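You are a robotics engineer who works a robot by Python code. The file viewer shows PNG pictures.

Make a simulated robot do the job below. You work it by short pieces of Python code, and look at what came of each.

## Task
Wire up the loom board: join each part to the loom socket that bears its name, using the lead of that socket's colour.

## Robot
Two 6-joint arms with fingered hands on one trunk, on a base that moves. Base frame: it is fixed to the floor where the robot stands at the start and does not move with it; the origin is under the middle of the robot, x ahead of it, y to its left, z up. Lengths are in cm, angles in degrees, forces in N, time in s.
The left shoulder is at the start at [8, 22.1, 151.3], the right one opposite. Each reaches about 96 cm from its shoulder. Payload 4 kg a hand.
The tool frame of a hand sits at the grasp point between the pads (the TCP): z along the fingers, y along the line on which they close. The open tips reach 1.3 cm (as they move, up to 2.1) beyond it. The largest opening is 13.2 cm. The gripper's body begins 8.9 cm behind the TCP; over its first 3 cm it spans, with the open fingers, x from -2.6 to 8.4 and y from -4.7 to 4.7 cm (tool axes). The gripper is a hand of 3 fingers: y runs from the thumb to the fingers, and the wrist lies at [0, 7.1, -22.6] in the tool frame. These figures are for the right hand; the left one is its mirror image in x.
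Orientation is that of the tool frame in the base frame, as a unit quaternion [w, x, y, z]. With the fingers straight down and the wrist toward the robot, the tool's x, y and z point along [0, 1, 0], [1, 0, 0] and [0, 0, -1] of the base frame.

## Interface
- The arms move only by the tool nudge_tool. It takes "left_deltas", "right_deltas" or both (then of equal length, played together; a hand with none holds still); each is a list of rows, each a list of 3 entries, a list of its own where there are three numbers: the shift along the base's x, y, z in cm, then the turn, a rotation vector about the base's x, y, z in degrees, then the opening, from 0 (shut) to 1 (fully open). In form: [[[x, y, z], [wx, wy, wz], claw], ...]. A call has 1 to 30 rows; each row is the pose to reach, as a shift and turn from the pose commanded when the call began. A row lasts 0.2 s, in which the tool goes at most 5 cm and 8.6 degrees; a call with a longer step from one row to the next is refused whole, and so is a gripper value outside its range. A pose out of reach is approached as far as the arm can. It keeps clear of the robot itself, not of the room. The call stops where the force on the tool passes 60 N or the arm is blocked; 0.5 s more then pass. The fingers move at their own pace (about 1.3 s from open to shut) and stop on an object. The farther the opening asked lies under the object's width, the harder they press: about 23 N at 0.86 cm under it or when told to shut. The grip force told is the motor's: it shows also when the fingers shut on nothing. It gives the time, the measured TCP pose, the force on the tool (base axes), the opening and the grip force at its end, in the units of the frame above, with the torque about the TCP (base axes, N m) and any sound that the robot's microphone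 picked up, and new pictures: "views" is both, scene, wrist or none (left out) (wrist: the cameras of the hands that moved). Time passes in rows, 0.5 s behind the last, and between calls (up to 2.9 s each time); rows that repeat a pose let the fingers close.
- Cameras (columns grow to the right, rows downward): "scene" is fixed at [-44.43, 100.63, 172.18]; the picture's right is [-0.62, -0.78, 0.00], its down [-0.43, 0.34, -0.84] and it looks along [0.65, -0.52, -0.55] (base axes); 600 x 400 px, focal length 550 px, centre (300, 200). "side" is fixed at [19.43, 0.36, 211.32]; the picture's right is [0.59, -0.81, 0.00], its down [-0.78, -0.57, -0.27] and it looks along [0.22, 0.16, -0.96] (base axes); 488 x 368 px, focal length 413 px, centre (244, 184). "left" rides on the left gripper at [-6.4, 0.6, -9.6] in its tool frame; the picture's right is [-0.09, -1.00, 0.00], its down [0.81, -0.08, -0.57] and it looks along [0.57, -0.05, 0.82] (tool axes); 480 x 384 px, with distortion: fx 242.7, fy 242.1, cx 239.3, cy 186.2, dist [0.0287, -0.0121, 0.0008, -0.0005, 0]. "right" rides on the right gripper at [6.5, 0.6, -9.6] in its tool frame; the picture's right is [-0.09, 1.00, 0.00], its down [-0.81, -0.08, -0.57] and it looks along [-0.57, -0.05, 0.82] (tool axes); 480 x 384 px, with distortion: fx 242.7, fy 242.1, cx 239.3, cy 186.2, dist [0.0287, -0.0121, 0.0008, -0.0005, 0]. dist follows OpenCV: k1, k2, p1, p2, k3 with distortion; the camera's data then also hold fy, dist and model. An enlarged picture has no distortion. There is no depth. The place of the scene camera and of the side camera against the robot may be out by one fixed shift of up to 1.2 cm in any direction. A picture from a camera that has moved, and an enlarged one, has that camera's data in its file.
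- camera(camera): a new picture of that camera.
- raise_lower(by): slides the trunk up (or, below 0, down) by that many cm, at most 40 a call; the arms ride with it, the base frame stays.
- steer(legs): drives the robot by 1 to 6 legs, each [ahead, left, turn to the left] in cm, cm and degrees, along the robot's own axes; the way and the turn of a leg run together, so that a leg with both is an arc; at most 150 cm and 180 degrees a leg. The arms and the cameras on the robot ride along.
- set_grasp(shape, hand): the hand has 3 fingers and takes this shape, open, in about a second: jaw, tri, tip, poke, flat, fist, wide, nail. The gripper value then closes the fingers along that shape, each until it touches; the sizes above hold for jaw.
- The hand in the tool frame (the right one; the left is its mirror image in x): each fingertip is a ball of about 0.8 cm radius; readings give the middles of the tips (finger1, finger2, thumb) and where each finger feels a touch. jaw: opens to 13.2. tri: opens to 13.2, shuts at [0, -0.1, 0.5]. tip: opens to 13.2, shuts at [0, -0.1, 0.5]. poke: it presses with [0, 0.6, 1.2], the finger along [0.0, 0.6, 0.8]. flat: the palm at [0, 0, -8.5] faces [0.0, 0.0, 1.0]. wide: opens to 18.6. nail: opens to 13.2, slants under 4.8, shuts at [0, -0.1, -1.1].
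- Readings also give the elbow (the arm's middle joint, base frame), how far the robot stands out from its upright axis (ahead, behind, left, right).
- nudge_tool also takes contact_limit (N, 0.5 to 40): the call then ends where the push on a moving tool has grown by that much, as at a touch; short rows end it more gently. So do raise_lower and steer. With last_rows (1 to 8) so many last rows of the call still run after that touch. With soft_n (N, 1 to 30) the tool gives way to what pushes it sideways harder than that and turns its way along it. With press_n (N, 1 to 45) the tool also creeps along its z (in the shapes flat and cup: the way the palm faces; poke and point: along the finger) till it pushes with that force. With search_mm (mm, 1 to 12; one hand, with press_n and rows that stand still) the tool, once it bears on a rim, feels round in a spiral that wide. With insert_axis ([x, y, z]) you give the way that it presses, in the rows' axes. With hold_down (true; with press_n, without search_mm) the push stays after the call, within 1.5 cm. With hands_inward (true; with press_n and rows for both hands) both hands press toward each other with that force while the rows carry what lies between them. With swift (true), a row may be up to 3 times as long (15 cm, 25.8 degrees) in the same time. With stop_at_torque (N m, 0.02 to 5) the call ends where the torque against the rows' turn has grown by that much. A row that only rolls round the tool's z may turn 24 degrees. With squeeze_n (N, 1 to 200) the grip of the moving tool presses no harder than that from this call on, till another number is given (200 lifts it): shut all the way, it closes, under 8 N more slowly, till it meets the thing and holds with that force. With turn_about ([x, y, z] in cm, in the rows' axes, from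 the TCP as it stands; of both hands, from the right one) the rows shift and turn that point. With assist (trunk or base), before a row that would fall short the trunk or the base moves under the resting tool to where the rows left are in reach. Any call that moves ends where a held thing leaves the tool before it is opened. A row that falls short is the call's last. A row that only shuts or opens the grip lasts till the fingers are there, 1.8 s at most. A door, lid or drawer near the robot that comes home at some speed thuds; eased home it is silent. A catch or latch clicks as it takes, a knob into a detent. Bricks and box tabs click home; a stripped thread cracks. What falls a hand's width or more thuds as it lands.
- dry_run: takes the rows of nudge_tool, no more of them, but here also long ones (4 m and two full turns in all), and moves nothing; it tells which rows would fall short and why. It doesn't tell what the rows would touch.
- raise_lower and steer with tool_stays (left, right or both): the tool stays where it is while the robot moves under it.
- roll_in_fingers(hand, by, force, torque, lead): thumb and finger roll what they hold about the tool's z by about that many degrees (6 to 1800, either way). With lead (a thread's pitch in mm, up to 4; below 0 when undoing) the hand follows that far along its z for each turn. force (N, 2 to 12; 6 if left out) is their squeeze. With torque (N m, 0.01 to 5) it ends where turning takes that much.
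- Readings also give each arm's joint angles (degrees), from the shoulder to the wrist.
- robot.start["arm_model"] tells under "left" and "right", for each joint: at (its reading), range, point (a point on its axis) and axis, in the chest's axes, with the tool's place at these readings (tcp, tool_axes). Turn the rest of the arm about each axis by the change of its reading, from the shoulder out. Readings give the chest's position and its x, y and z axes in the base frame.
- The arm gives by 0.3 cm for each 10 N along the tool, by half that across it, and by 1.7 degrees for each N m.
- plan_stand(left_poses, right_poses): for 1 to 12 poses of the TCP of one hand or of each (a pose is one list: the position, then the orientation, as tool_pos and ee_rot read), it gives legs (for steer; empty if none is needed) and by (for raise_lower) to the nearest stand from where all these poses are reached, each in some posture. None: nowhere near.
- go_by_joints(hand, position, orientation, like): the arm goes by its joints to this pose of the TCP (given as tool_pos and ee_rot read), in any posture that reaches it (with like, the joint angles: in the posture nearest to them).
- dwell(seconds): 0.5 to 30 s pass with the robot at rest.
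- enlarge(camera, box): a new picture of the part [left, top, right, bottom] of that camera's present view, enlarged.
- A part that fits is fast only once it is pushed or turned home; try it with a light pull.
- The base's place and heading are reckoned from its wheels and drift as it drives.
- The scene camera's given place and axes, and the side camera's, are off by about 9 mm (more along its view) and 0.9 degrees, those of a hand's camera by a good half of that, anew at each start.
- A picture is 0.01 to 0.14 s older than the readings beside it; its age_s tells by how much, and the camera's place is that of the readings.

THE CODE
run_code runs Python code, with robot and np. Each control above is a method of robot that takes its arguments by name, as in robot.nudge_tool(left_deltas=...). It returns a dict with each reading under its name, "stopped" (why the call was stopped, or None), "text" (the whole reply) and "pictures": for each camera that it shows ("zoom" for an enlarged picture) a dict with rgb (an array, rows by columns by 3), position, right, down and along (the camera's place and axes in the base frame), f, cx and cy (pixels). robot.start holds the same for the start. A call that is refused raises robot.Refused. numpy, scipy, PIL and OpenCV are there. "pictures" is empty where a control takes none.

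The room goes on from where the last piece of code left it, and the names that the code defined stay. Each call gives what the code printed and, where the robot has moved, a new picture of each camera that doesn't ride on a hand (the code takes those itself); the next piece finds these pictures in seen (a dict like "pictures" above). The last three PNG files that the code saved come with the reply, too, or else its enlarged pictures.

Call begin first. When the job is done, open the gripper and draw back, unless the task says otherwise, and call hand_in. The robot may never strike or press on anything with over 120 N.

Request:
begin()

```text
The code runs in /workdir/runs/start0.
t: 0.0
left_tool_pos: [52.85, 68.22, 108.31]
left_ee_rot: [0.0, 0.707, 0.707, -0.001]
left_force: [0.4, -1.0, -0.2]
left_wrist_torque: [-0.03, -0.03, 0.01]
left_width: 13.18
left_gripper_force: 0.0
left_shape: jaw
left_fingertips: [[-1.18, 7.38, 0.5], [1.18, 7.51, 0.55], [0.06, -7.51, 0.45]]
left_joint angles: [41.8, 66.6, 0.0, 14.9, -27.3, -111.1, -45.0]
left_elbow: [34.74, 46.32, 139.91]
right_tool_pos: [52.85, -68.24, 108.38]
right_ee_rot: [0.0, 0.707, 0.707, 0.0]
right_force: [-0.7, -0.2, 0.1]
right_wrist_torque: [0.02, -0.02, 0.0]
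right_width: 13.19
right_gripper_force: 0.1
right_shape: jaw
right_fingertips: [[1.22, 7.4, 0.46], [-1.18, 7.42, 0.46], [0.03, -7.47, 0.4]]
right_joint angles: [41.8, 66.5, 0.0, 15.4, -27.3, -111.4, -45.1]
right_elbow: [34.74, -46.14, 140.13]
trunk travel left (down, up): [-76.5, 7.5]
robot x, y, heading: [-0.13, 0.27, -0.1]
stands out: [66.7, 29.0, 73.7, 73.7]
chest position: [0.5, -0.07, 151.28]
chest axes: [[1.0, 0.0, -0.0034], [0.0, 1.0, 0.0], [0.0034, 0.0, 1.0]]
at 0 s; pictures: scene, side
```

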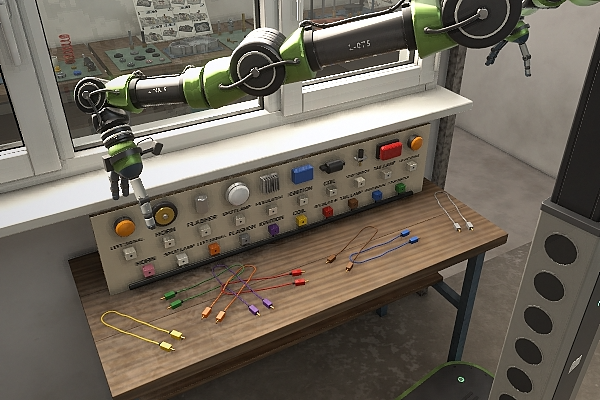

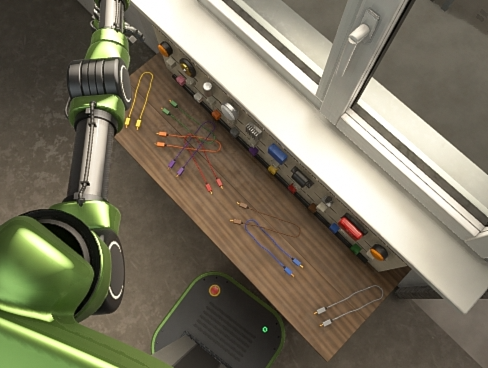

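```python
from PIL import Image
print(robot.start.keys())
print(robot.start['arm_model'])
r=robot.enlarge(camera='scene',box=[90,180,270,300]); Image.fromarray(r['pictures']['zoom']['rgb']).save('a.png'); print(r['pictures']['zoom']['rgb'].shape)
r=robot.enlarge(camera='scene',box=[190,145,340,260]); Image.fromarray(r['pictures']['zoom']['rgb']).save('b.png')
r=robot.enlarge(camera='scene',box=[300,120,450,230]); Image.fromarray(r['pictures']['zoom']['rgb']).save('c.png')
print(r['text'])
```

```text
dict_keys(['stopped', 'text', 't', 'left_tool_pos', 'left_ee_rot', 'left_force', 'left_wrist_torque', 'left_width', 'left_gripper_force', 'left_shape', 'left_fingertips', 'left_joint angles', 'left_elbow', 'right_tool_pos', 'right_ee_rot', 'right_force', 'right_wrist_torque', 'right_width', 'right_gripper_force', 'right_shape', 'right_fingertips', 'right_joint angles', 'right_elbow', 'trunk travel left (down, up)', 'robot x, y, heading', 'stands out', 'chest position', 'chest axes', 'pictures', 'arm_model'])
{'left': {'at': [41.8, 66.59, 0.0, 14.95, -27.26, -111.12, -44.95], 'range': [[-107.0, 107.0], [-66.0, 124.0], [0.0, 0.0], [2.0, 147.0], [-164.0, 164.0], [-115.0, 115.0], [-172.0, 172.0]], 'point': [[7.45, 22.08, 10.4], [7.49, 22.08, 0.04], [15.2, 28.96, -4.4], [34.3, 46.03, -11.28], [41.98, 52.87, -16.62], [59.14, 68.2, -19.98], [54.66, 68.2, -25.37]], 'axis': [[-0.0034, 0.0, 1.0], [0.6666, -0.7454, 0.0022], [0.0, 0.0, 0.0], [0.6666, -0.7454, 0.0022], [-0.7378, -0.6593, 0.1446], [0.5439, -0.7076, -0.4512], [0.6388, 0.0004, 0.7694]], 'slides': [False, False, False, False, False, False, False], 'tcp': [52.18, 68.2, -42.58], 'tool_axes': [[-0.0004, 1.0, -0.0002], [1.0, 0.0004, 0.0052], [0.0052, -0.0002, -1.0]]}, 'right': {'at': [41.81, 66.45, 0.0, 15.37, -27.3, -111.35, -45.1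], 'range': [[-107.0, 107.0], [-66.0, 124.0], [0.0, 0.0], [2.0, 147.0], [-164.0, 164.0], [-115.0, 115.0], [-172.0, 172.0]], 'point': [[7.45, -22.08, 10.4], [7.49, -22.08, 0.04], [15.19, -28.96, -4.43], [34.28, -46.01, -11.37], [41.97, -52.87, -16.66], [59.14, -68.22, -19.91], [54.67, -68.22, -25.3]], 'axis': [[0.0034, 0.0, -1.0], [-0.6666, -0.7454, -0.0023], [0.0, 0.0, 0.0], [-0.6666, -0.7454, -0.0023], [0.7383, -0.6598, -0.1397], [-0.5453, -0.7059, 0.4522], [-0.6385, 0.0003, -0.7696]], 'slides': [False, False, False, False, False, False, False], 'tcp': [52.2, -68.21, -42.51], 'tool_axes': [[0.0001, 1.0, 0.0002], [1.0, -0.0001, 0.0055], [0.0055, 0.0002, -1.0]]}}
(400, 600, 3)
3.64 times; it has an f, cx and cy of its own
at 0 s; pictures: a.png, b.png, c.png
```

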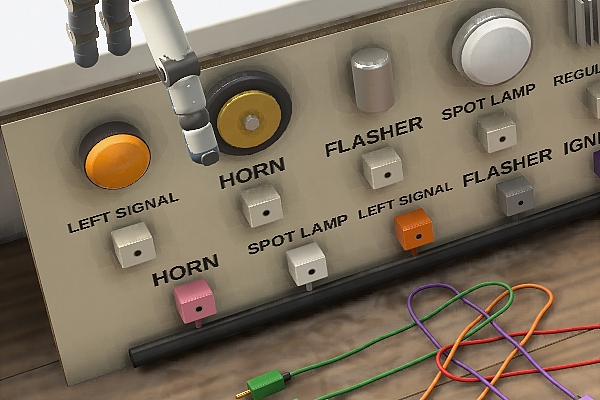

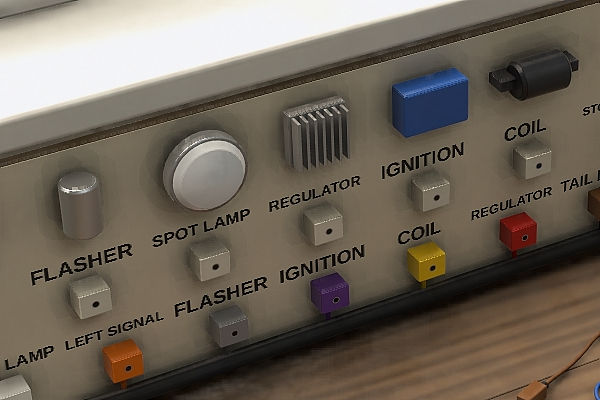

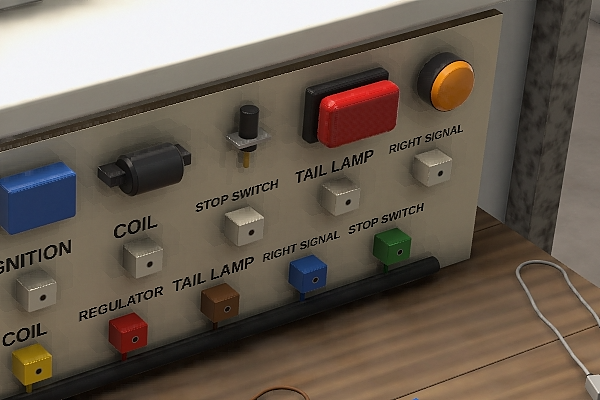

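```python
r=robot.enlarge(camera='scene',box=[80,240,320,400]); Image.fromarray(r['pictures']['zoom']['rgb']).save('a.png')
r=robot.enlarge(camera='scene',box=[300,170,520,310]); Image.fromarray(r['pictures']['zoom']['rgb']).save('b.png')
r=robot.enlarge(camera='side',box=[100,40,260,210]); Image.fromarray(r['pictures']['zoom']['rgb']).save('c.png')
print({k:v for k,v in r['pictures']['zoom'].items() if k!='rgb'})
```

```text
{'position': array([ 19.43,   0.36, 211.32]), 'right': array([ 0.5904, -0.8071,  0.    ]), 'down': array([-0.7761, -0.5677, -0.2746]), 'along': array([ 0.2216,  0.1621, -0.9616]), 'f': 894.0, 'cx': 382.5, 'cy': 311.7, 'age_s': 0.019}
at 0 s; pictures: a.png, b.png, c.png
```

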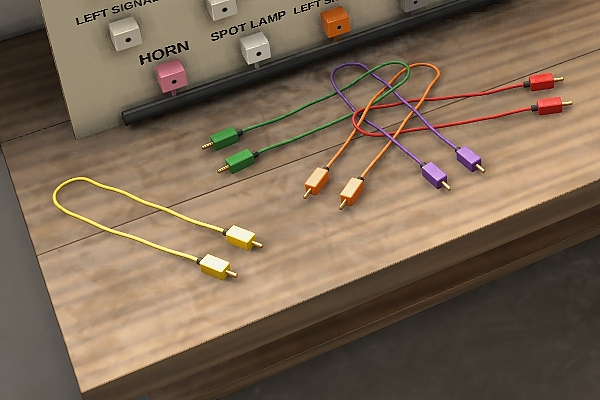

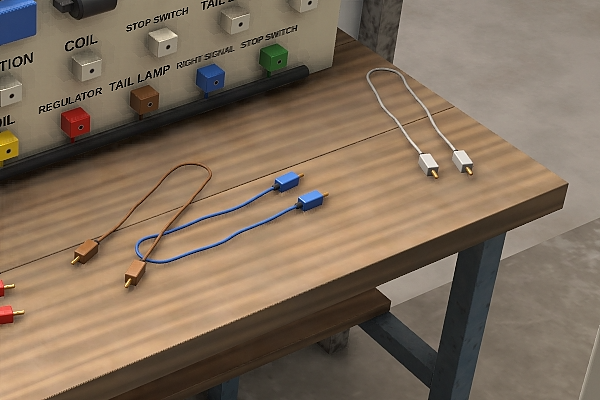

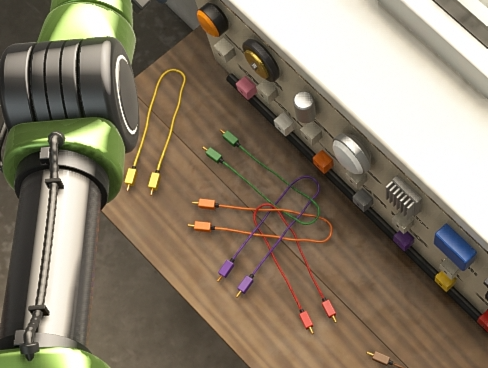

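```python
r=robot.enlarge(camera='side',box=[220,160,440,368]); Image.fromarray(r['pictures']['zoom']['rgb']).save('a.png')
r=robot.enlarge(camera='scene',box=[0,120,240,330]); Image.fromarray(r['pictures']['zoom']['rgb']).save('b.png')
r=robot.enlarge(camera='scene',box=[240,230,500,400]); Image.fromarray(r['pictures']['zoom']['rgb']).save('c.png')
```

```text
at 0 s; pictures: a.png, b.png, c.png
```

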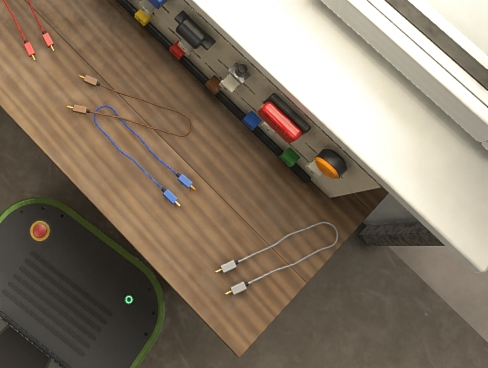

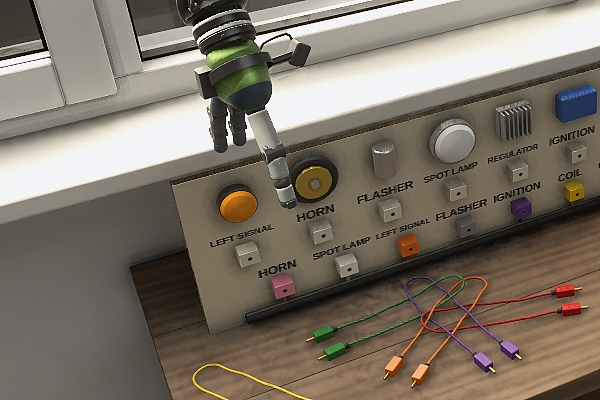

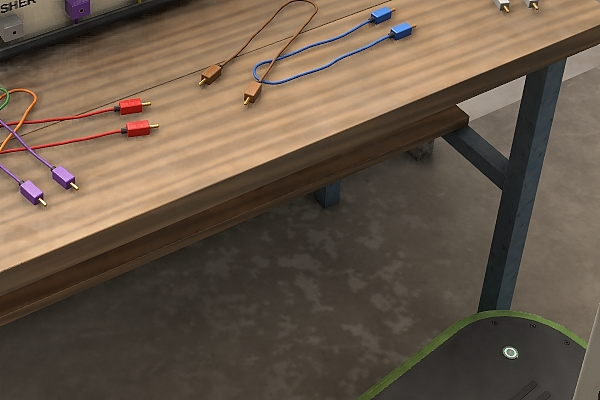

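```python
for c in ['left','right']:
    r=robot.camera(camera=c); p=r['pictures'][c]; Image.fromarray(p['rgb']).save(c+'.png')
    print({k:v for k,v in p.items() if k!='rgb'})
```

```text
{'position': array([ 53.38,  61.95, 117.93]), 'right': array([-0.9958, -0.0924,  0.0016]), 'down': array([-0.0748,  0.8148,  0.5748]), 'along': array([-0.0545,  0.5722, -0.8183]), 'f': 242.7, 'cx': 239.3, 'cy': 186.2, 'fy': 242.1, 'dist': array([ 0.0287, -0.0121,  0.0008, -0.0005,  0.    ]), 'model': 'radial', 'age_s': 0.045}
{'position': array([ 53.66, -61.75, 118.03]), 'right': array([ 0.9958, -0.0922, -0.0014]), 'down': array([-0.0747, -0.8152,  0.5744]), 'along': array([-0.0541, -0.5719, -0.8186]), 'f': 242.7, 'cx': 239.3, 'cy': 186.2, 'fy': 242.1, 'dist': array([ 0.0287, -0.0121,  0.0008, -0.0005,  0.    ]), 'model': 'radial', 'age_s': 0.036}
at 0 s; pictures: left.png, right.png
```

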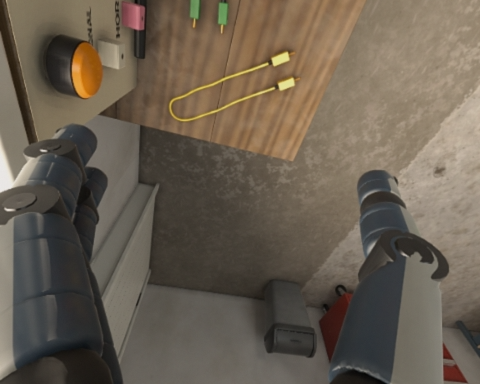

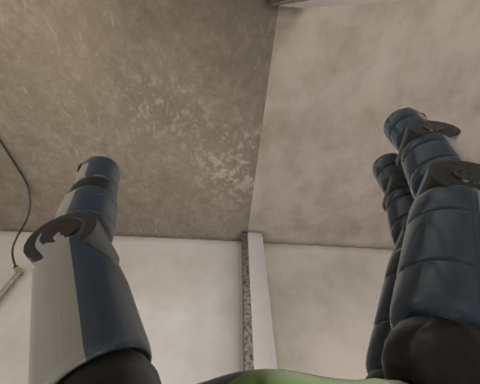

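```python
import cv2, json
from PIL import Image, ImageDraw
from scipy.spatial.transform import Rotation as Rot
np.set_printoptions(precision=2,suppress=True,linewidth=150)
def ray(p,u,v):
    if 'dist' in p and p.get('dist') is not None:
        K=np.array([[p['f'],0,p['cx']],[0,p.get('fy',p['f']),p['cy']],[0,0,1]])
        x,y=cv2.undistortPoints(np.array([[[u,v]]],float),K,np.array(p['dist'],float))[0,0]
    else:
        x,y=(u-p['cx'])/p['f'],(v-p['cy'])/p['f']
    d=np.array(p['along'])+x*np.array(p['right'])+y*np.array(p['down'])
    return np.array(p['position'],float),d/np.linalg.norm(d)
def proj(p,X):
    X=np.atleast_2d(X)-np.array(p['position'])
    c=np.c_[X@np.array(p['right']),X@np.array(p['down']),X@np.array(p['along'])]
    if 'dist' in p and p.get('dist') is not None:
        K=np.array([[p['f'],0,p['cx']],[0,p.get('fy',p['f']),p['cy']],[0,0,1]])
        uv=cv2.projectPoints(c,np.zeros(3),np.zeros(3),K,np.array(p['dist'],float))[0][:,0]
    else:
        uv=np.c_[p['cx']+p['f']*c[:,0]/c[:,2],p['cy']+p['f']*c[:,1]/c[:,2]]
    return uv if len(uv)>1 else uv[0]
def tri(*rays):
    A=np.zeros((3,3));b=np.zeros(3)
    for o,d in rays:
        M=np.eye(3)-np.outer(d,d);A+=M;b+=M@o
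    X=np.linalg.solve(A,b)
    return X,[round(float(np.linalg.norm((np.eye(3)-np.outer(d,d))@(X-o))),2) for o,d in rays]
def onz(p,u,v,z):
    o,d=ray(p,u,v);return o+d*(z-o[2])/d[2]
S=robot.start['pictures']['scene'];D=robot.start['pictures']['side']
for n,a,b in [('table FR corner',(507,234),(329,360)),('yellow plug1',(177,334),(138,124)),('yellow plug2',(166,346),(127,121)),('pink sock',(149,271),(180,80)),('green sock',(401,188),(357,250)),('orangeLamp L',(124,228),(164,48)),('orange lamp R',(416,143),(378,253)),('blue plug',(413,240),(288,271)),('white',(470,226),(326,322))]:
    print(n,*tri(ray(S,*a),ray(D,*b)))
```

```text
table FR corner [ 20.89 -31.36  72.57] [0.16, 0.16]
yellow plug1 [45.94 66.76 74.53] [0.8, 0.8]
yellow plug2 [44.38 70.58 74.53] [0.96, 0.96]
pink sock [66.99 63.48 78.44] [1.11, 1.11]
green sock [ 53.79 -19.61  77.51] [0.15, 0.15]
orangeLamp L [67.33 67.37 94.  ] [1.16, 1.16]
orange lamp R [ 52.41 -22.49  93.54] [0.19, 0.19]
blue plug [35.62 -5.59 73.8 ] [0.16, 0.16]
white [ 29.56 -24.3   73.87] [0.29, 0.29]
at 0 s; pictures: none, as the robot has not moved
```

```python
import time
AM=robot.start['arm_model']
def q2R(q): return Rot.from_quat([q[1],q[2],q[3],q[0]]).as_matrix()
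def R2q(R):
    q=Rot.from_matrix(R).as_quat();return [float(q[3]),float(q[0]),float(q[1]),float(q[2])]
def rv(v): return Rot.from_rotvec(np.radians(np.array(v,float))).as_matrix()
ST=dict(robot.start)
def fk(h,q,full=False):
    m=AM[h];R=np.eye(3);t=np.zeros(3);pts=[];axs=[]
    for i in range(7):
        a=np.array(m['axis'][i],float);p=np.array(m['point'][i],float)
        pts.append(R@p+t);axs.append(R@a)
        if np.linalg.norm(a)<.5: continue
        Ri=rv(a/np.linalg.norm(a)*(q[i]-m['at'][i]))
        t=R@(p-Ri@p)+t;R=R@Ri
    P=R@np.array(m['tcp'])+t;Q=R@np.array(m['tool_axes']).T
    return (P,Q,np.array(pts),np.array(axs)) if full else (P,Q)
def chest(): return np.array(ST['chest position']),np.array(ST['chest axes']).T
for h in ['left','right']:
    P,Q,pts,axs=fk(h,ST[h+'_joint angles'],True);c,C=chest()
    print(C@P+c,C@Q,(pts@C.T+c))
print(robot.dry_run(right_deltas=[[[-20,20,-10],[0,0,90],1]])['text'])
print(robot.dry_run(left_deltas=[[[-10,-20,-10],[0,0,-90],1]])['text'])
```

```text
[ 52.52  68.13 108.51] [[ 0.  1.  0.]
 [ 1. -0. -0.]
 [-0.  0. -1.]] [[  7.99  22.01 161.65]
 [  7.99  22.01 151.29]
 [ 15.69  28.89 146.83]
 [ 34.76  45.96 139.89]
 [ 42.42  52.8  134.52]
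 [ 59.57  68.13 131.08]
 [ 55.07  68.13 125.71]]
[ 52.59 -68.29 108.67] [[ 0.  1.  0.]
 [ 1. -0. -0.]
 [-0.  0. -1.]] [[  7.99 -22.15 161.65]
 [  7.99 -22.15 151.29]
 [ 15.68 -29.03 146.81]
 [ 34.75 -46.08 139.82]
 [ 42.43 -52.95 134.52]
 [ 59.6  -68.3  131.25]
 [ 55.11 -68.3  125.87]]
right hand would fall short: row 1 (row 1: joint 5 at its end (1 is at the shoulder); short by 29.5 cm and 88.0 degrees; another posture of the arm reaches the last pose; with assist the robot looks for a place from which the rows are in reach)
right fingertips at the last pose, as now bent (base frame): [[31.4, -40.7, 98.0], [33.8, -40.7, 98.0], [32.6, -55.6, 98.1]]
left hand would fall short: row 1 (row 1: joint 5 at its end (1 is at the shoulder); short by 23.8 cm and 87.0 degrees; another posture of the arm reaches the last pose; with assist the robot looks for a place from which the rows are in reach)
left fingertips at the last pose, as now bent (base frame): [[41.4, 40.6, 98.0], [43.8, 40.6, 98.0], [42.6, 55.5, 98.1]]
at 0 s; pictures: scene, side
```

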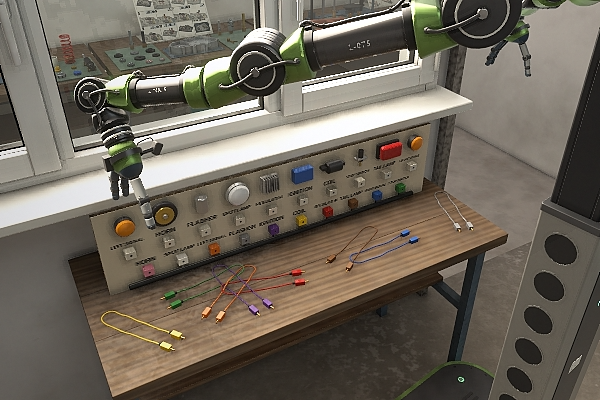

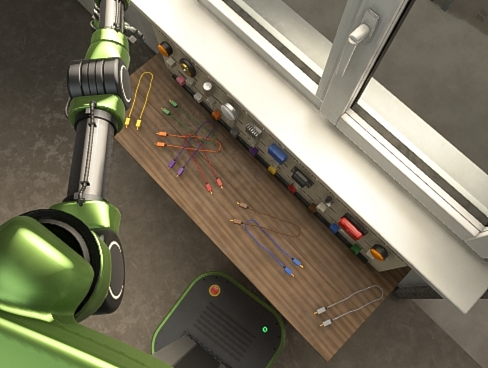

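```python
def zoom(cam,box,name):
    r=robot.enlarge(camera=cam,box=box);p=r['pictures']['zoom'];Image.fromarray(p['rgb']).save(name);return p
Z1=zoom('scene',[390,70,510,150],'a.png')
Z2=zoom('side',[340,220,488,332],'b.png')
Z3=zoom('side',[110,10,230,100],'c.png')
```

```text
at 0 s; pictures: a.png, b.png, c.png
```

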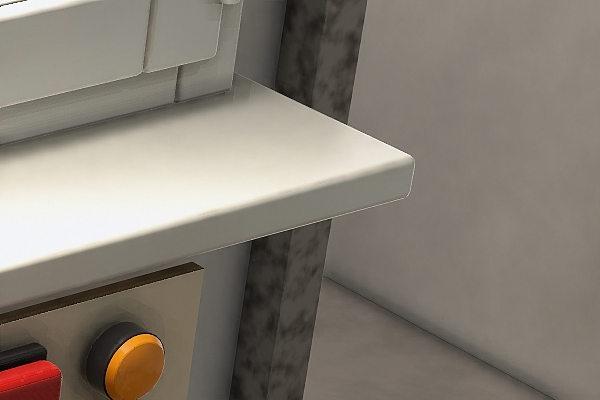

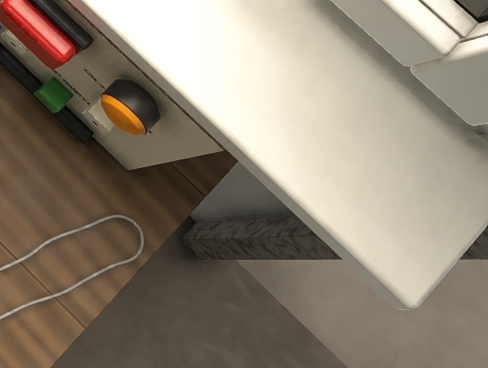

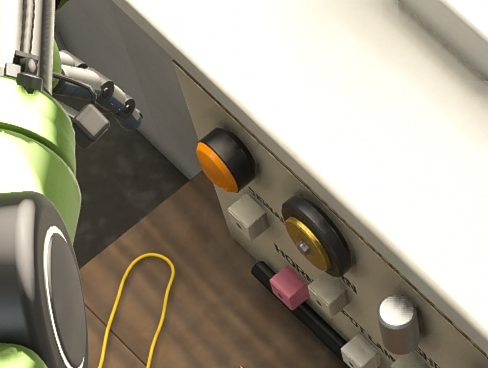

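```python
print('sill corner',*tri(ray(Z1,413,158),ray(Z2,416,308)))
print('board top R',*tri(ray(Z1,204,268),ray(Z2,222,151)))
print('board bot R',*tri(ray(S,421,191),ray(Z2,129,169)))
print('board top L',*tri(ray(S,91,217),ray(Z3,174,61)))
print('board bot L',*tri(ray(S,110,295),ray(Z3,230,237)))
for n,uv in [('FL',(112,398)),('BL',(68,260)),('FR',(507,234))]: print(n,onz(S,*uv,73))
from scipy.optimize import least_squares
IDX=[0,1,3,4,5,6]
def ik(h,P,Q,q0,c=None,C=None,iters=60):
    # P,Q base frame
    if c is None: c,C=chest()
    Pc=C.T@(np.array(P)-c);Qc=C.T@Q
    q=np.array(q0,float);rg=np.array(AM[h]['range'])
    for it in range(iters):
        p,R,pts,axs=fk(h,q,True)
        e=np.r_[Pc-p,20*Rot.from_matrix(Qc@R.T).as_rotvec()]
        if np.linalg.norm(e)<0.02: break
        J=np.array([np.r_[np.cross(axs[i],p-pts[i]),20*axs[i]] for i in IDX]).T
        dq=np.degrees(J.T@np.linalg.solve(J@J.T+0.05*np.eye(6),e))
        m=np.abs(dq).max()
        if m>20:dq*=20/m
        q[IDX]+=dq
    return q,np.linalg.norm(e)
def margin(h,q):
    rg=np.array(AM[h]['range']);return np.minimum(q-rg[:,0],rg[:,1]-q)[IDX]
def wrap(q): return (np.array(q)+180)%360-180
def ik_all(h,P,Q,c=None,C=None):
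    out=[]
    for s5 in (-120,-40,40,120):
        for s6 in (-60,60):
            q,e=ik(h,P,Q,[10,50,0,70,s5,s6,0],c,C)
            q=wrap(q)
            if e<0.05 and not any(np.abs(q-o).max()<1 for o in out): out.append(q)
    return out
def toolR(yaw,tilt,h):
    # plug direction has heading yaw; tool z leans forward by tilt
    f=np.array([np.cos(np.radians(yaw)),np.sin(np.radians(yaw)),0]);t=np.radians(tilt)
    z=f*np.sin(t)+np.array([0,0,-np.cos(t)]);fx=f*np.cos(t)+np.array([0,0,np.sin(t)])
    x=-fx if h=='right' else fx
    return np.c_[x,np.cross(z,x),z]
for h,P in [('right',[50,0,85]),('right',[55,30,85]),('left',[55,30,85]),('left',[60,60,85])]:
    for tilt in (0,45,80):
        print(h,P,tilt,[(q.round(0).tolist(),round(margin(h,q).min())) for q in ik_all(h,P,toolR(-9,tilt,h)) if margin(h,q).min()>-20])
```

```text
sill corner [ 50.53 -46.79 101.4 ] [0.15, 0.15]
board top R [ 53.05 -29.73  97.72] [0.01, 0.01]
board bot R [ 53.35 -29.83  72.53] [0.11, 0.11]
board top L [70.26 73.36 98.18] [0.97, 0.97]
board bot L [70.12 73.48 73.3 ] [0.77, 0.77]
FL [38.84 85.3  73.  ]
BL [90.65 76.66 73.  ]
FR [ 20.48 -30.89  73.  ]
right [50, 0, 85] 0 [([-34.0, 26.0, 0.0, 51.0, -29.0, -105.0, -47.0], 10), ([-34.0, 26.0, 0.0, 51.0, 151.0, 105.0, 133.0], 10)]
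right [50, 0, 85] 45 [([-49.0, 10.0, 0.0, 62.0, -53.0, -95.0, -8.0], 20), ([-49.0, 10.0, 0.0, 62.0, 127.0, 95.0, 172.0], 0)]
right [50, 0, 85] 80 []
right [55, 30, 85] 0 []
right [55, 30, 85] 45 []
right [55, 30, 85] 80 []
left [55, 30, 85] 0 [([1.0, 14.0, 0.0, 69.0, -40.0, -78.0, -93.0], 37), ([1.0, 14.0, 0.0, 69.0, 140.0, 78.0, 87.0], 24)]
left [55, 30, 85] 45 [([7.0, -8.0, 0.0, 83.0, -54.0, -36.0, -54.0], 58), ([7.0, -8.0, 0.0, 83.0, 126.0, 36.0, 126.0], 38)]
left [55, 30, 85] 80 [([11.0, -5.0, 0.0, 56.0, -144.0, -37.0, 56.0], 20), ([11.0, -5.0, 0.0, 56.0, 36.0, 37.0, -124.0], 48)]
left [60, 60, 85] 0 []
left [60, 60, 85] 45 [([44.0, 25.0, 0.0, 40.0, 16.0, -8.0, -140.0], 32), ([44.0, 25.0, 0.0, 40.0, -164.0, 8.0, 40.0], 0)]
left [60, 60, 85] 80 []
at 0 s; pictures: none, as the robot has not moved
```

```python
HD=-9.35
Nn=np.array([np.cos(np.radians(HD)),np.sin(np.radians(HD)),0]);Tt=np.array([-Nn[1],Nn[0],0]);Zz=np.array([0,0,1.])
O=np.array([53.2,-29.8,0]);ZT=73.0
def toB(X): X=np.array(X,float)-O;return np.stack([-X@Nn,X@Tt,X[...,2]],-1)
def frB(a,b,z): return O-a*Nn+b*Tt+z*Zz
def upd(r):
    for k,v in r.items():
        if k not in('pictures',): ST[k]=v
    return r
def pose(h): return np.array(ST[h+'_tool_pos'],float),q2R(ST[h+'_ee_rot'])
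def envd(X):
    B=toB(X);a,b,z=B[...,0],B[...,1],B[...,2]
    def box(lo,hi):
        d=np.maximum(np.array(lo)-B,B-np.array(hi));return np.linalg.norm(np.maximum(d,0),axis=-1)+np.minimum(d.max(-1),0)
    return np.min([box([-20,-7,66],[33,113,ZT]),box([-3,0,ZT],[0,105,98]),box([-3,4,89.5],[4.5,101,97.5]),box([-25,-18,98],[0.8,160,102]),box([-60,-18,0],[-13,200,260])],axis=0)
def handpts(h,P,Q):
    s=1 if h=='right' else -1
    L=[[s*x,y,z] for x in(-2.6,8.4) for y in(-4.7,0,4.7) for z in(-8.9,-11.9)]
    return P+np.array(L)@Q.T
def clear(h,q,P,Q,c,C):
    p,R,pts,axs=fk(h,q,True);pts=pts@C.T+c
    el,wr=pts[3],pts[5]
    fa=np.array([el+(wr-el)*t for t in np.linspace(0,1,6)])
    hb=np.array([wr+(P+Q@np.array([0,0,-12])-wr)*t for t in np.linspace(0,1,4)])
    return min((envd(fa)-6.5).min(),(envd(hb)-5).min()),envd(handpts(h,P,Q)).min()
def interp(P0,Q0,P1,Q1,ds=4.0,da=7.0,n=None,w=None):
    if w is None: w=Rot.from_matrix(Q1@Q0.T).as_rotvec()
    if n is None: n=max(1,int(np.ceil(max(np.linalg.norm(P1-P0)/ds,np.degrees(np.linalg.norm(w))/da))))
    return [(P0+(P1-P0)*i/n,Rot.from_rotvec(w*i/n).as_matrix()@Q0) for i in range(1,n+1)]
def check(h,path,q0=None,c=None,C=None,verbose=True):
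    if c is None: c,C=chest()
    q=np.array(ST[h+'_joint angles'] if q0 is None else q0,float);mm=999;cl=999;ch=999;em=0;jump=0
    for P,Q in path:
        qn,e=ik(h,P,Q,q,c,C);jump=max(jump,np.abs(qn-q).max());q=qn;em=max(em,e);mm=min(mm,margin(h,q).min())
        a,b=clear(h,q,P,Q,c,C);cl=min(cl,a);ch=min(ch,b)
    if verbose: print(f'check {h}: err {em:.2f} margin {mm:.0f} jump {jump:.0f} arm clr {cl:.1f} body clr {ch:.1f} q',q.round(0))
    return dict(ok=em<0.3 and mm>1 and cl>0.5 and ch>0.3,err=em,margin=mm,arm=cl,body=ch,q=q,jump=jump)
GR={'left':1.0,'right':1.0}
def rows_of(h,path,g):
    P0,Q0=pose(h)
    return [[(P-P0).tolist(),np.degrees(Rot.from_matrix(Q@Q0.T).as_rotvec()).tolist(),float(g)] for P,Q in path]
def brief(h,r=None):
    P,Q=pose(h)
    print(h,'P',P,'B',toB(P),'F',ST[h+'_force'],'w',ST[h+'_width'],'gf',ST[h+'_gripper_force'],'stop',ST.get('stopped'))
def run(h,path,g=None,chunk=20,**kw):
    if g is None: g=GR[h]
    GR[h]=g;r=None
    for i in range(0,len(path),chunk):
        r=upd(robot.nudge_tool(**{h+'_deltas':rows_of(h,path[i:i+chunk],g)},**kw))
        if r['stopped']: print('STOPPED',r['stopped']);break
    return r
def mv(h,P,Q=None,g=None,ds=4.0,da=7.0,force=False,quiet=False,**kw):
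    P0,Q0=pose(h)
    if Q is None:Q=Q0
    path=interp(P0,Q0,np.array(P,float),Q,ds,da)
    ck=check(h,path,verbose=not quiet)
    if not ck['ok'] and not force: raise RuntimeError('bad path '+str(ck))
    r=run(h,path,g,**kw)
    if not quiet: brief(h)
    return r
def snap(h,name=None,scale=1):
    p=robot.camera(camera=h)['pictures'][h]
    if name:
        im=Image.fromarray(p['rgb'])
        if scale!=1: im=im.resize((im.width*scale,im.height*scale),Image.LANCZOS)
        im.save(name)
    return p
ims=[]
for sh in ['tri','tip','nail']:
    r=upd(robot.set_grasp(shape=sh,hand='right'));print(sh,r['right_fingertips'],r['right_width'])
    for g in (0.3,0.12):
        r=upd(robot.nudge_tool(right_deltas=[[[0,0,0],[0,0,0],g]]));print(' ',g,r['right_fingertips'],r['right_width'])
    ims.append(snap('right')['rgb'])
GR['right']=0.12
Image.fromarray(np.hstack(ims)).save('a.png')
print(r['text'])
```

```text
tri [[1.22, 7.4, 0.46], [-1.18, 7.42, 0.46], [0.03, -7.47, 0.4]] 13.19
  0.3 [[1.18, 2.78, 0.5], [-1.19, 2.8, 0.45], [0.08, -2.83, 0.4]] 3.99
  0.12 [[1.26, 1.44, 0.5], [-1.22, 1.45, 0.5], [-0.02, -1.66, 0.24]] 1.64
tip [[1.24, 7.11, 0.57], [-1.24, 7.16, 0.54], [-0.03, -7.31, 0.53]] 12.98
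  0.3 [[1.21, 2.71, 0.55], [-1.18, 2.66, 0.53], [0.05, -2.89, 0.26]] 3.88
  0.12 [[1.21, 1.53, 0.48], [-1.12, 1.48, 0.54], [0.02, -1.56, 0.34]] 1.51
nail [[1.21, 7.11, 0.66], [-1.23, 7.13, 0.63], [0.03, -7.36, 0.56]] 13.08
  0.3 [[1.19, 2.86, -1.11], [-1.12, 2.87, -1.09], [-0.05, -2.83, -1.23]] 3.91
  0.12 [[1.23, 1.47, -1.03], [-1.18, 1.57, -1.08], [0.0, -1.63, -1.14]] 1.54
t: 14.3
left_tool_pos: [52.87, 68.2, 108.28]
left_ee_rot: [0.0, 0.707, 0.707, -0.001]
left_force: [-0.5, 0.0, -0.8]
left_mean force: [-0.11, 0.1, 0.5]
left_wrist_torque: [-0.01, -0.03, 0.02]
left_width: 13.18
left_gripper_force: 0.1
left_shape: jaw
left_fingertips: [[-1.18, 7.38, 0.5], [1.18, 7.51, 0.55], [0.06, -7.51, 0.45]]
left_joint angles: [41.8, 67.0, 0.0, 14.1, -27.2, -110.7, -44.7]
left_elbow: [34.59, 45.92, 140.17]
right_tool_pos: [52.87, -68.25, 108.41]
right_ee_rot: [0.0, 0.707, 0.707, 0.0]
right_force: [-0.6, -1.2, -0.3]
right_mean force: [0.04, -0.01, -0.12]
right_wrist_torque: [0.0, 0.0, -0.02]
right_width: 1.54
right_gripper_force: 0.1
right_shape: nail
right_fingertips: [[1.23, 1.47, -1.03], [-1.18, 1.57, -1.08], [0.0, -1.63, -1.14]]
right_joint angles: [41.8, 67.2, 0.0, 13.8, -27.2, -110.7, -44.7]
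right_elbow: [35.04, -46.44, 140.5]
right joints allow a turn about the tool's z of: [0.0, -120.0]
trunk travel left (down, up): [-76.5, 7.5]
robot x, y, heading: [-0.13, 0.27, -0.1]
stands out: [66.8, 29.0, 73.7, 73.7]
chest position: [0.5, -0.07, 151.28]
chest axes: [[1.0, 0.0, -0.0034], [0.0, 1.0, 0.0], [0.0034, 0.0, 1.0]]
at 14 s; pictures: scene, side, a.png
```

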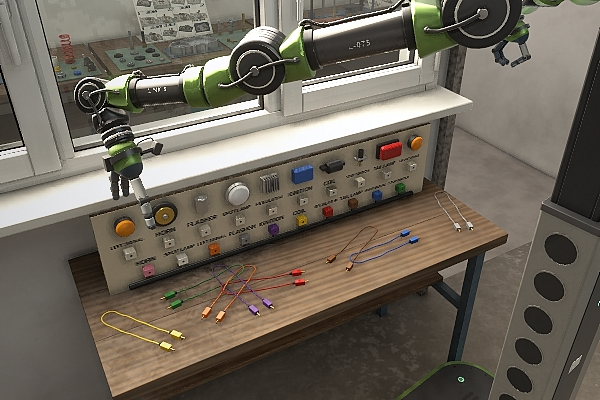

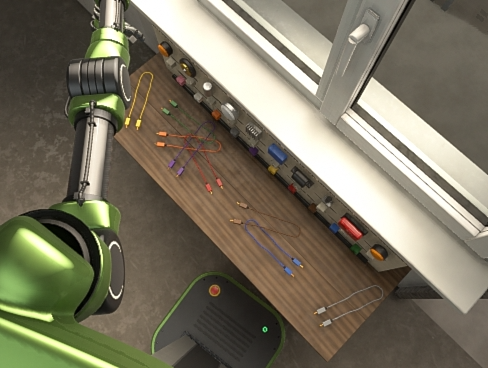

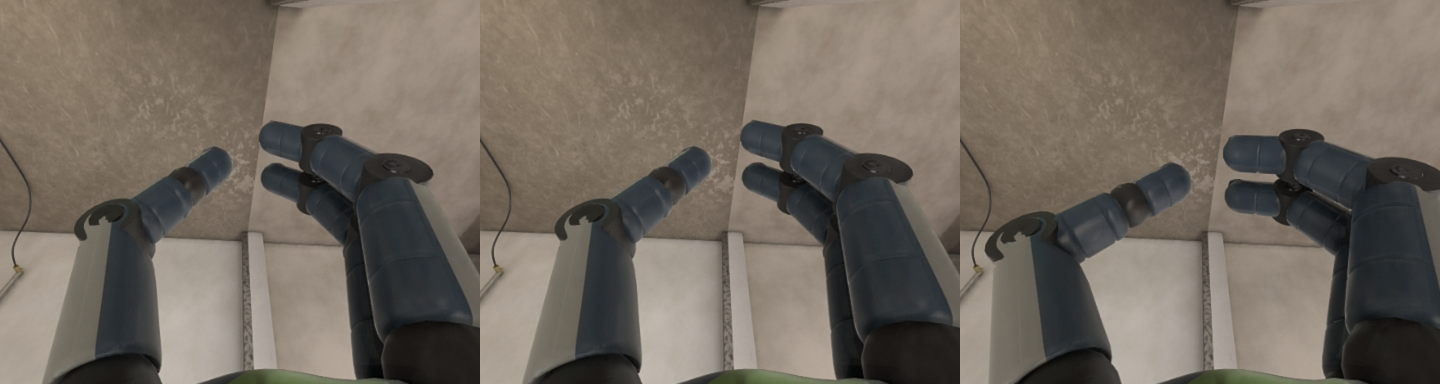

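```python
o,d=ray(S,443,281)
for z in (20,30,40,50,55,60): print(z,toB(onz(S,443,281,z)))
print(toB(onz(S,507,234,73)),toB(onz(S,112,398,73)),toB(onz(S,68,260,73)))
CAM={}
for h in('left','right'):
    p=snap(h);P,Q=pose(h)
    CAM[h]=(Q.T@(np.array(p['position'])-P),Q.T@np.c_[p['right'],p['down'],p['along']])
    print(h,*CAM[h])
def look(h,eye,target,roll=0):
    a=np.array(target,float)-np.array(eye,float);a/=np.linalg.norm(a)
    r=np.cross(a,Zz) if abs(a[2])<.999 else np.array([0,-1,0.]);r/=np.linalg.norm(r);d=np.cross(a,r)
    Rc=np.c_[r,d,a]@rv([0,0,roll]);U,_,Vt=np.linalg.svd(CAM[h][1]);Q=Rc@(U@Vt).T
    return np.array(eye,float)-Q@CAM[h][0],Q
for roll in range(0,360,45):
    P,Q=look('right',frB(15,-45,88),frB(10,30,55),roll)
    print(roll,P,[(q.round(0).tolist(),round(margin('right',q).min())) for q in ik_all('right',P,Q) if margin('right',q).min()>0])
```

```text
20 [ -3.2  -22.37  20.  ]
30 [  4.73 -13.48  30.  ]
40 [12.67 -4.6  40.  ]
50 [20.6   4.28 50.  ]
55 [24.57  8.73 55.  ]
60 [28.53 13.17 60.  ]
[32.1  -6.39 73.  ] [ 32.87 111.24  73.  ] [-19.66 111.13  73.  ]
left [-6.29  0.52 -9.61] [[-0.09  0.81  0.57]
 [-1.   -0.08 -0.05]
 [-0.   -0.58  0.82]]
right [ 6.49  0.81 -9.65] [[-0.09 -0.82 -0.57]
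 [ 1.   -0.07 -0.05]
 [ 0.   -0.57  0.82]]
0 [ 33.35 -61.26  83.49] []
45 [ 33.55 -61.27  83.56] []
90 [ 33.73 -61.35  83.49] []
135 [ 33.78 -61.44  83.31] []
180 [ 33.68 -61.49  83.14] [([72.0, 35.0, 0.0, 24.0, -126.0, 74.0, -76.0], 22), ([72.0, 35.0, 0.0, 24.0, 54.0, -74.0, 104.0], 22)]
225 [ 33.49 -61.48  83.07] []
270 [ 33.31 -61.4   83.14] []
315 [ 33.26 -61.31  83.32] []
at 14 s; pictures: none, as the robot has not moved
```

```python
P,Q=pose('right')
for tgt in ([30,-75,105],[35,-70,110]):
  for ang in (0,-60,-120,-170):
    P1=np.array(tgt,float);path=interp(P,Q,P1,None,w=np.radians([0,0,ang])) if False else interp(P,Q,P1,rv([0,0,ang])@Q)
    print(tgt,ang,end=' ');check('right',path)
for ang in (30,60,120):
    path=interp(P,Q,np.array([35,-70,110.]),rv([0,0,ang])@Q);print(ang,end=' ');check('right',path)
```

```text
[30, -75, 105] 0 check right: err 0.02 margin -6 jump 20 arm clr 12.1 body clr 14.2 q [  61.   38.    0.   64.  -39. -118.  -75.]
[30, -75, 105] -60 check right: err 0.01 margin -20 jump 11 arm clr 12.2 body clr 13.6 q [  67.   47.    0.   49.   -6. -135.   -9.]
[30, -75, 105] -120 check right: err 0.16 margin -17 jump 9 arm clr 11.3 body clr 12.6 q [  73.   41.    0.   59.   35. -124.   61.]
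[30, -75, 105] -170 check right: err 0.42 margin -14 jump 21 arm clr 11.0 body clr 12.3 q [  74.   31.    0.   77.   40. -100.  106.]
[35, -70, 110] 0 check right: err 0.00 margin -14 jump 26 arm clr 11.9 body clr 13.9 q [  55.   37.    0.   75.  -42. -129.  -77.]
[35, -70, 110] -60 check right: err 0.01 margin -32 jump 13 arm clr 11.5 body clr 12.8 q [  60.   43.    0.   64.   -1. -147.   -1.]
[35, -70, 110] -120 check right: err 0.09 margin -52 jump 7 arm clr 10.9 body clr 12.2 q [ 66.  96.   0. -50.  32. -75.  37.]
[35, -70, 110] -170 check right: err 0.69 margin -19 jump 8 arm clr 10.8 body clr 12.1 q [  68.   28.    0.   90.   40. -104.  117.]
30 check right: err 0.01 margin -5 jump 29 arm clr 11.4 body clr 14.2 q [  53.   31.    0.   84.  -44. -113. -102.]
60 check right: err 0.02 margin -3 jump 23 arm clr 10.3 body clr 13.1 q [  54.   26.    0.   93.  -36.  -98. -126.]
120 check right: err 0.01 margin -9 jump 17 arm clr 9.7 body clr 12.3 q [  61.   21.    0.  101.    0.  -82. -181.]
at 14 s; pictures: none, as the robot has not moved
```

```python
def fkb(h,q):
    c,C=chest();p,R=fk(h,q);U,_,Vt=np.linalg.svd(C@R);return C@p+c,U@Vt
def jpath(h,q1,q0=None,ds=3.8,da=6.5):
    q0=np.array(ST[h+'_joint angles'] if q0 is None else q0,float);q1=np.array(q1,float)
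    n=2
    while True:
        path=[fkb(h,q0+(q1-q0)*i/n) for i in range(n+1)]
        md=max(np.linalg.norm(a[0]-b[0]) for a,b in zip(path,path[1:]));ma=max(np.degrees(Rot.from_matrix(a[1]@b[1].T).magnitude()) for a,b in zip(path,path[1:]))
        if md<ds and ma<da and np.abs(q1-q0).max()/n<8: return path[1:]
        n+=1
def tipclr(path): return min(envd(P+Q@np.array([0,y,0])) for P,Q in path for y in(-3,0,3))
q=np.array(ST['right_joint angles']);
qa=[75,50,0,40,-27,-95,-45]
qb=[80,35,0,30,54,-74,104]
p1=jpath('right',qa);p2=jpath('right',qb,qa)
check('right',p1+p2);print(tipclr(p1+p2),[P.round(0).tolist() for P,Q in (p1+p2)[::4]])
r=run('right',p1+p2,0.12);brief('right');print(ST['right_joint angles'],ST['chest position'])
p=snap('right','a.png',2)
```

```text
check right: err 0.02 margin 6 jump 5 arm clr 13.0 body clr 15.1 q [ 80.  35.   0.  30.  54. -74. 104.]
23.532038384935724 [[51.0, -71.0, 108.0], [41.0, -81.0, 106.0], [29.0, -88.0, 104.0], [23.0, -91.0, 102.0], [23.0, -91.0, 99.0], [23.0, -90.0, 97.0], [23.0, -88.0, 94.0], [23.0, -85.0, 91.0], [23.0, -80.0, 88.0], [25.0, -75.0, 86.0], [27.0, -71.0, 85.0]]
right P [ 28.42 -68.31  85.24] B [ 18.19 -42.02  85.24] F [0.9, 0.3, 0.9] w 1.57 gf 0.0 stop None
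[80.5, 34.9, 0.0, 30.2, 54.0, -74.9, 103.7] [0.22, 0.04, 151.17]
at 25 s; pictures: scene, side, a.png
```

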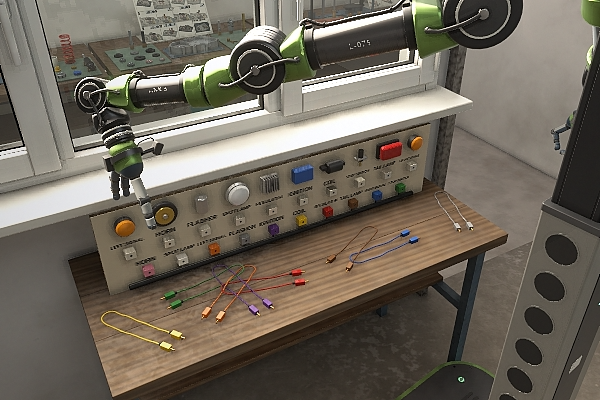

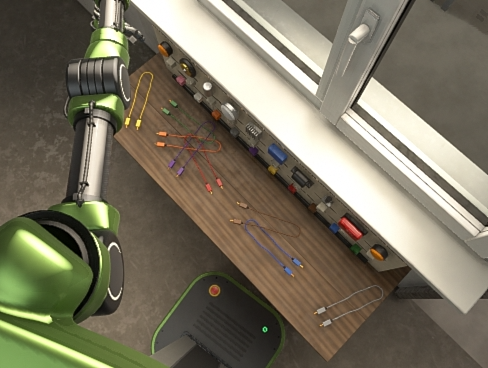

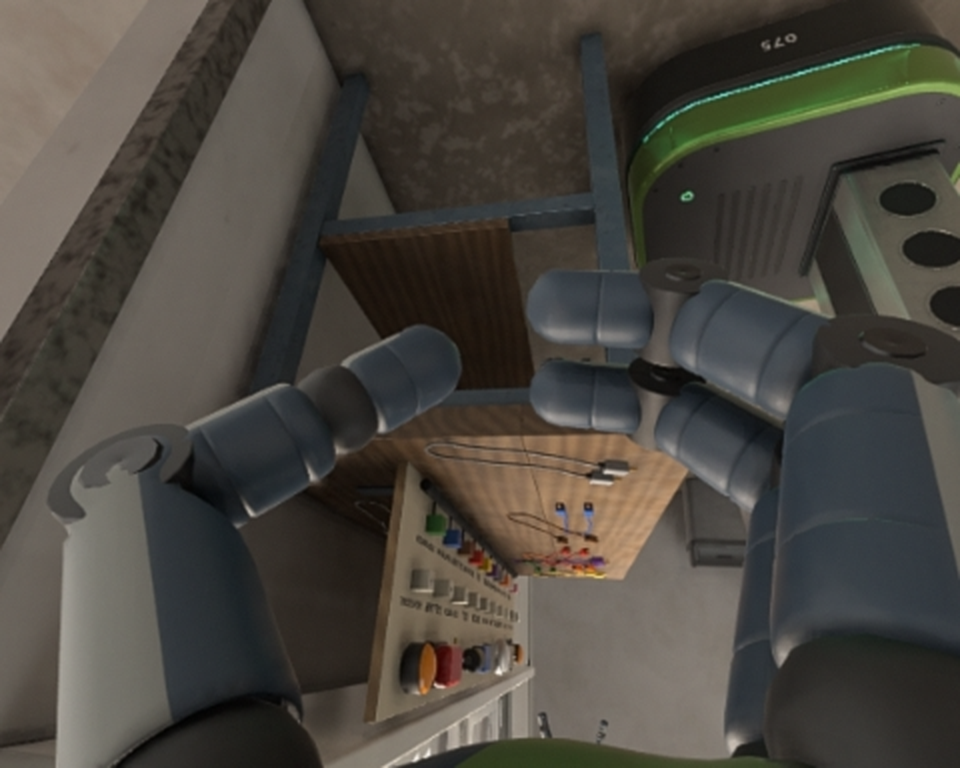

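```python
r=upd(robot.set_grasp(shape='jaw',hand='right'));GR['right']=1
p=snap('right');Image.fromarray(p['rgb'][::-1,::-1]).resize((960,768),Image.LANCZOS).save('a.png')
z=robot.enlarge(camera='right',box=[140,205,240,285])['pictures']['zoom']
im=np.clip((z['rgb']/255.)**0.55*255,0,255).astype(np.uint8)
Image.fromarray(im[::-1,::-1]).resize((960,768),Image.LANCZOS).save('b.png')
```

```text
at 26 s; pictures: scene, side, a.png, b.png
```

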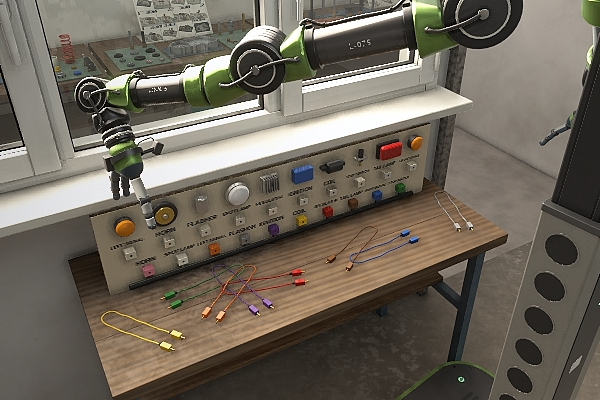

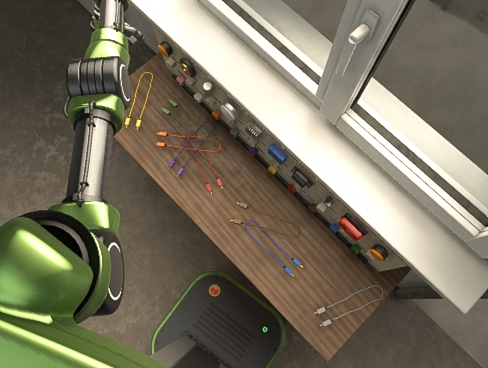

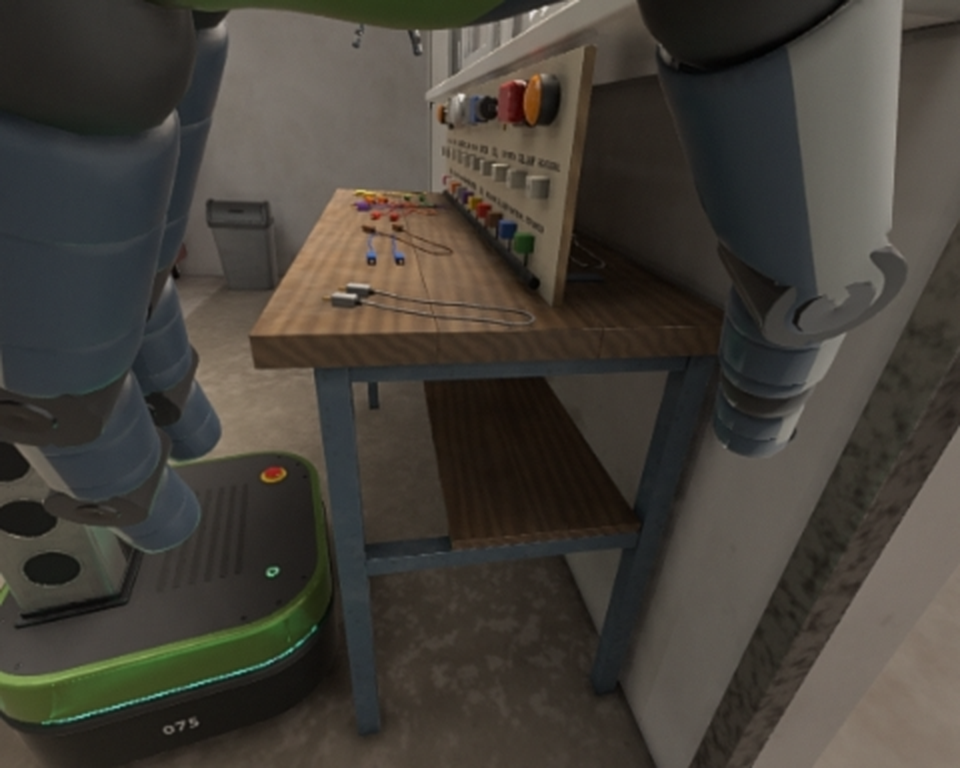

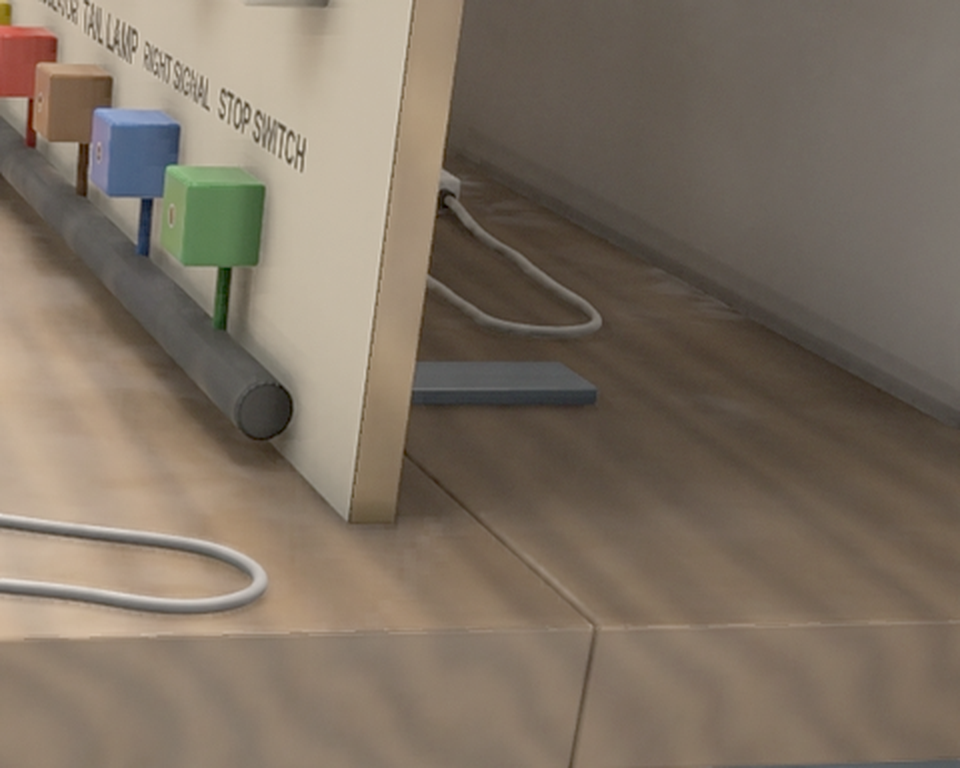

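```python
print(toB(onz(Z2,190,235,0)),toB(onz(Z2,190,217,73)))
P,Q=look('right',frB(-3,-45,88),frB(-9,40,70),180)
print(toB(P))
P0,Q0=pose('right');path=interp(P0,Q0,P,Q);check('right',path)
print([(q.round(0).tolist(),round(margin('right',q).min())) for q in ik_all('right',P,Q) if margin('right',q).min()>0])
# steel column: bottom and top in the hand picture
for uv in [(480-715/2,384-760/2),(480-950/2,384-240/2)]:
    o,d=ray(p,*uv);print(toB(o),toB(o+30*d),toB(o+60*d))
```

```text
[-19.43 -25.38   0.  ] [-0.85 -7.12 73.  ]
[ -3.99 -33.68  85.4 ]
check right: err 9.53 margin 18 jump 10 arm clr 19.1 body clr 20.2 q [ 59.  43.   0.  20.  58. -72. 123.]
[]
[ 20.42 -51.98  91.  ] [  6.36 -42.77  66.15] [ -7.69 -33.56  41.29]
[ 20.42 -51.98  91.  ] [ -3.71 -34.44  87.77] [-27.83 -16.9   84.54]
at 26 s; pictures: none, as the robot has not moved
```

```python
qa=[75,50,0,45,-27,-95,-45]
qb=[80,15,0,95,-30,-60,-60]
p1=jpath('left',qa);p2=jpath('left',qb,qa)
check('left',p1+p2);print(tipclr(p1+p2),[P.round(0).tolist() for P,Q in (p1+p2)[::3]])
r=run('left',p1+p2,1);brief('left');print(ST['left_joint angles'],ST['chest position'],ST['stands out'])
p=snap('left','a.png',1)
c,C=chest()
P,Q=look('right',frB(-5,-42,88),frB(-9,40,70),180)
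for dz in (0,-10,-20,-30):
    print(dz,[(q.round(0).tolist(),round(margin('right',q).min())) for q in ik_all('right',P,Q,c+[0,0,dz],C) if margin('right',q).min()>0])
```

```text
check left: err 0.02 margin 6 jump 6 arm clr 19.3 body clr 19.2 q [ 80.  15.   0.  95. -30. -60. -60.]
15.739859527374941 [[51.0, 71.0, 108.0], [44.0, 79.0, 107.0], [35.0, 86.0, 107.0], [26.0, 92.0, 107.0], [21.0, 94.0, 106.0], [20.0, 92.0, 108.0], [18.0, 88.0, 112.0]]
left P [ 17.93  88.15 112.02] B [ 53.96 110.65 112.02] F [-0.2, 0.8, -0.4] w 13.18 gf 0.1 stop None
[80.3, 14.7, 0.0, 95.7, -29.6, -60.0, -60.6] [0.03, -0.04, 151.27] [37.1, 29.0, 91.7, 81.1]
0 []
-10 []
-20 [([56.0, 48.0, 0.0, 35.0, -121.0, 82.0, -40.0], 33), ([56.0, 48.0, 0.0, 35.0, 59.0, -82.0, 140.0], 32)]
-30 [([56.0, 46.0, 0.0, 55.0, 58.0, -92.0, 155.0], 17), ([56.0, 46.0, 0.0, 55.0, -122.0, 92.0, -25.0], 23)]
at 31 s; pictures: scene, side, a.png
```

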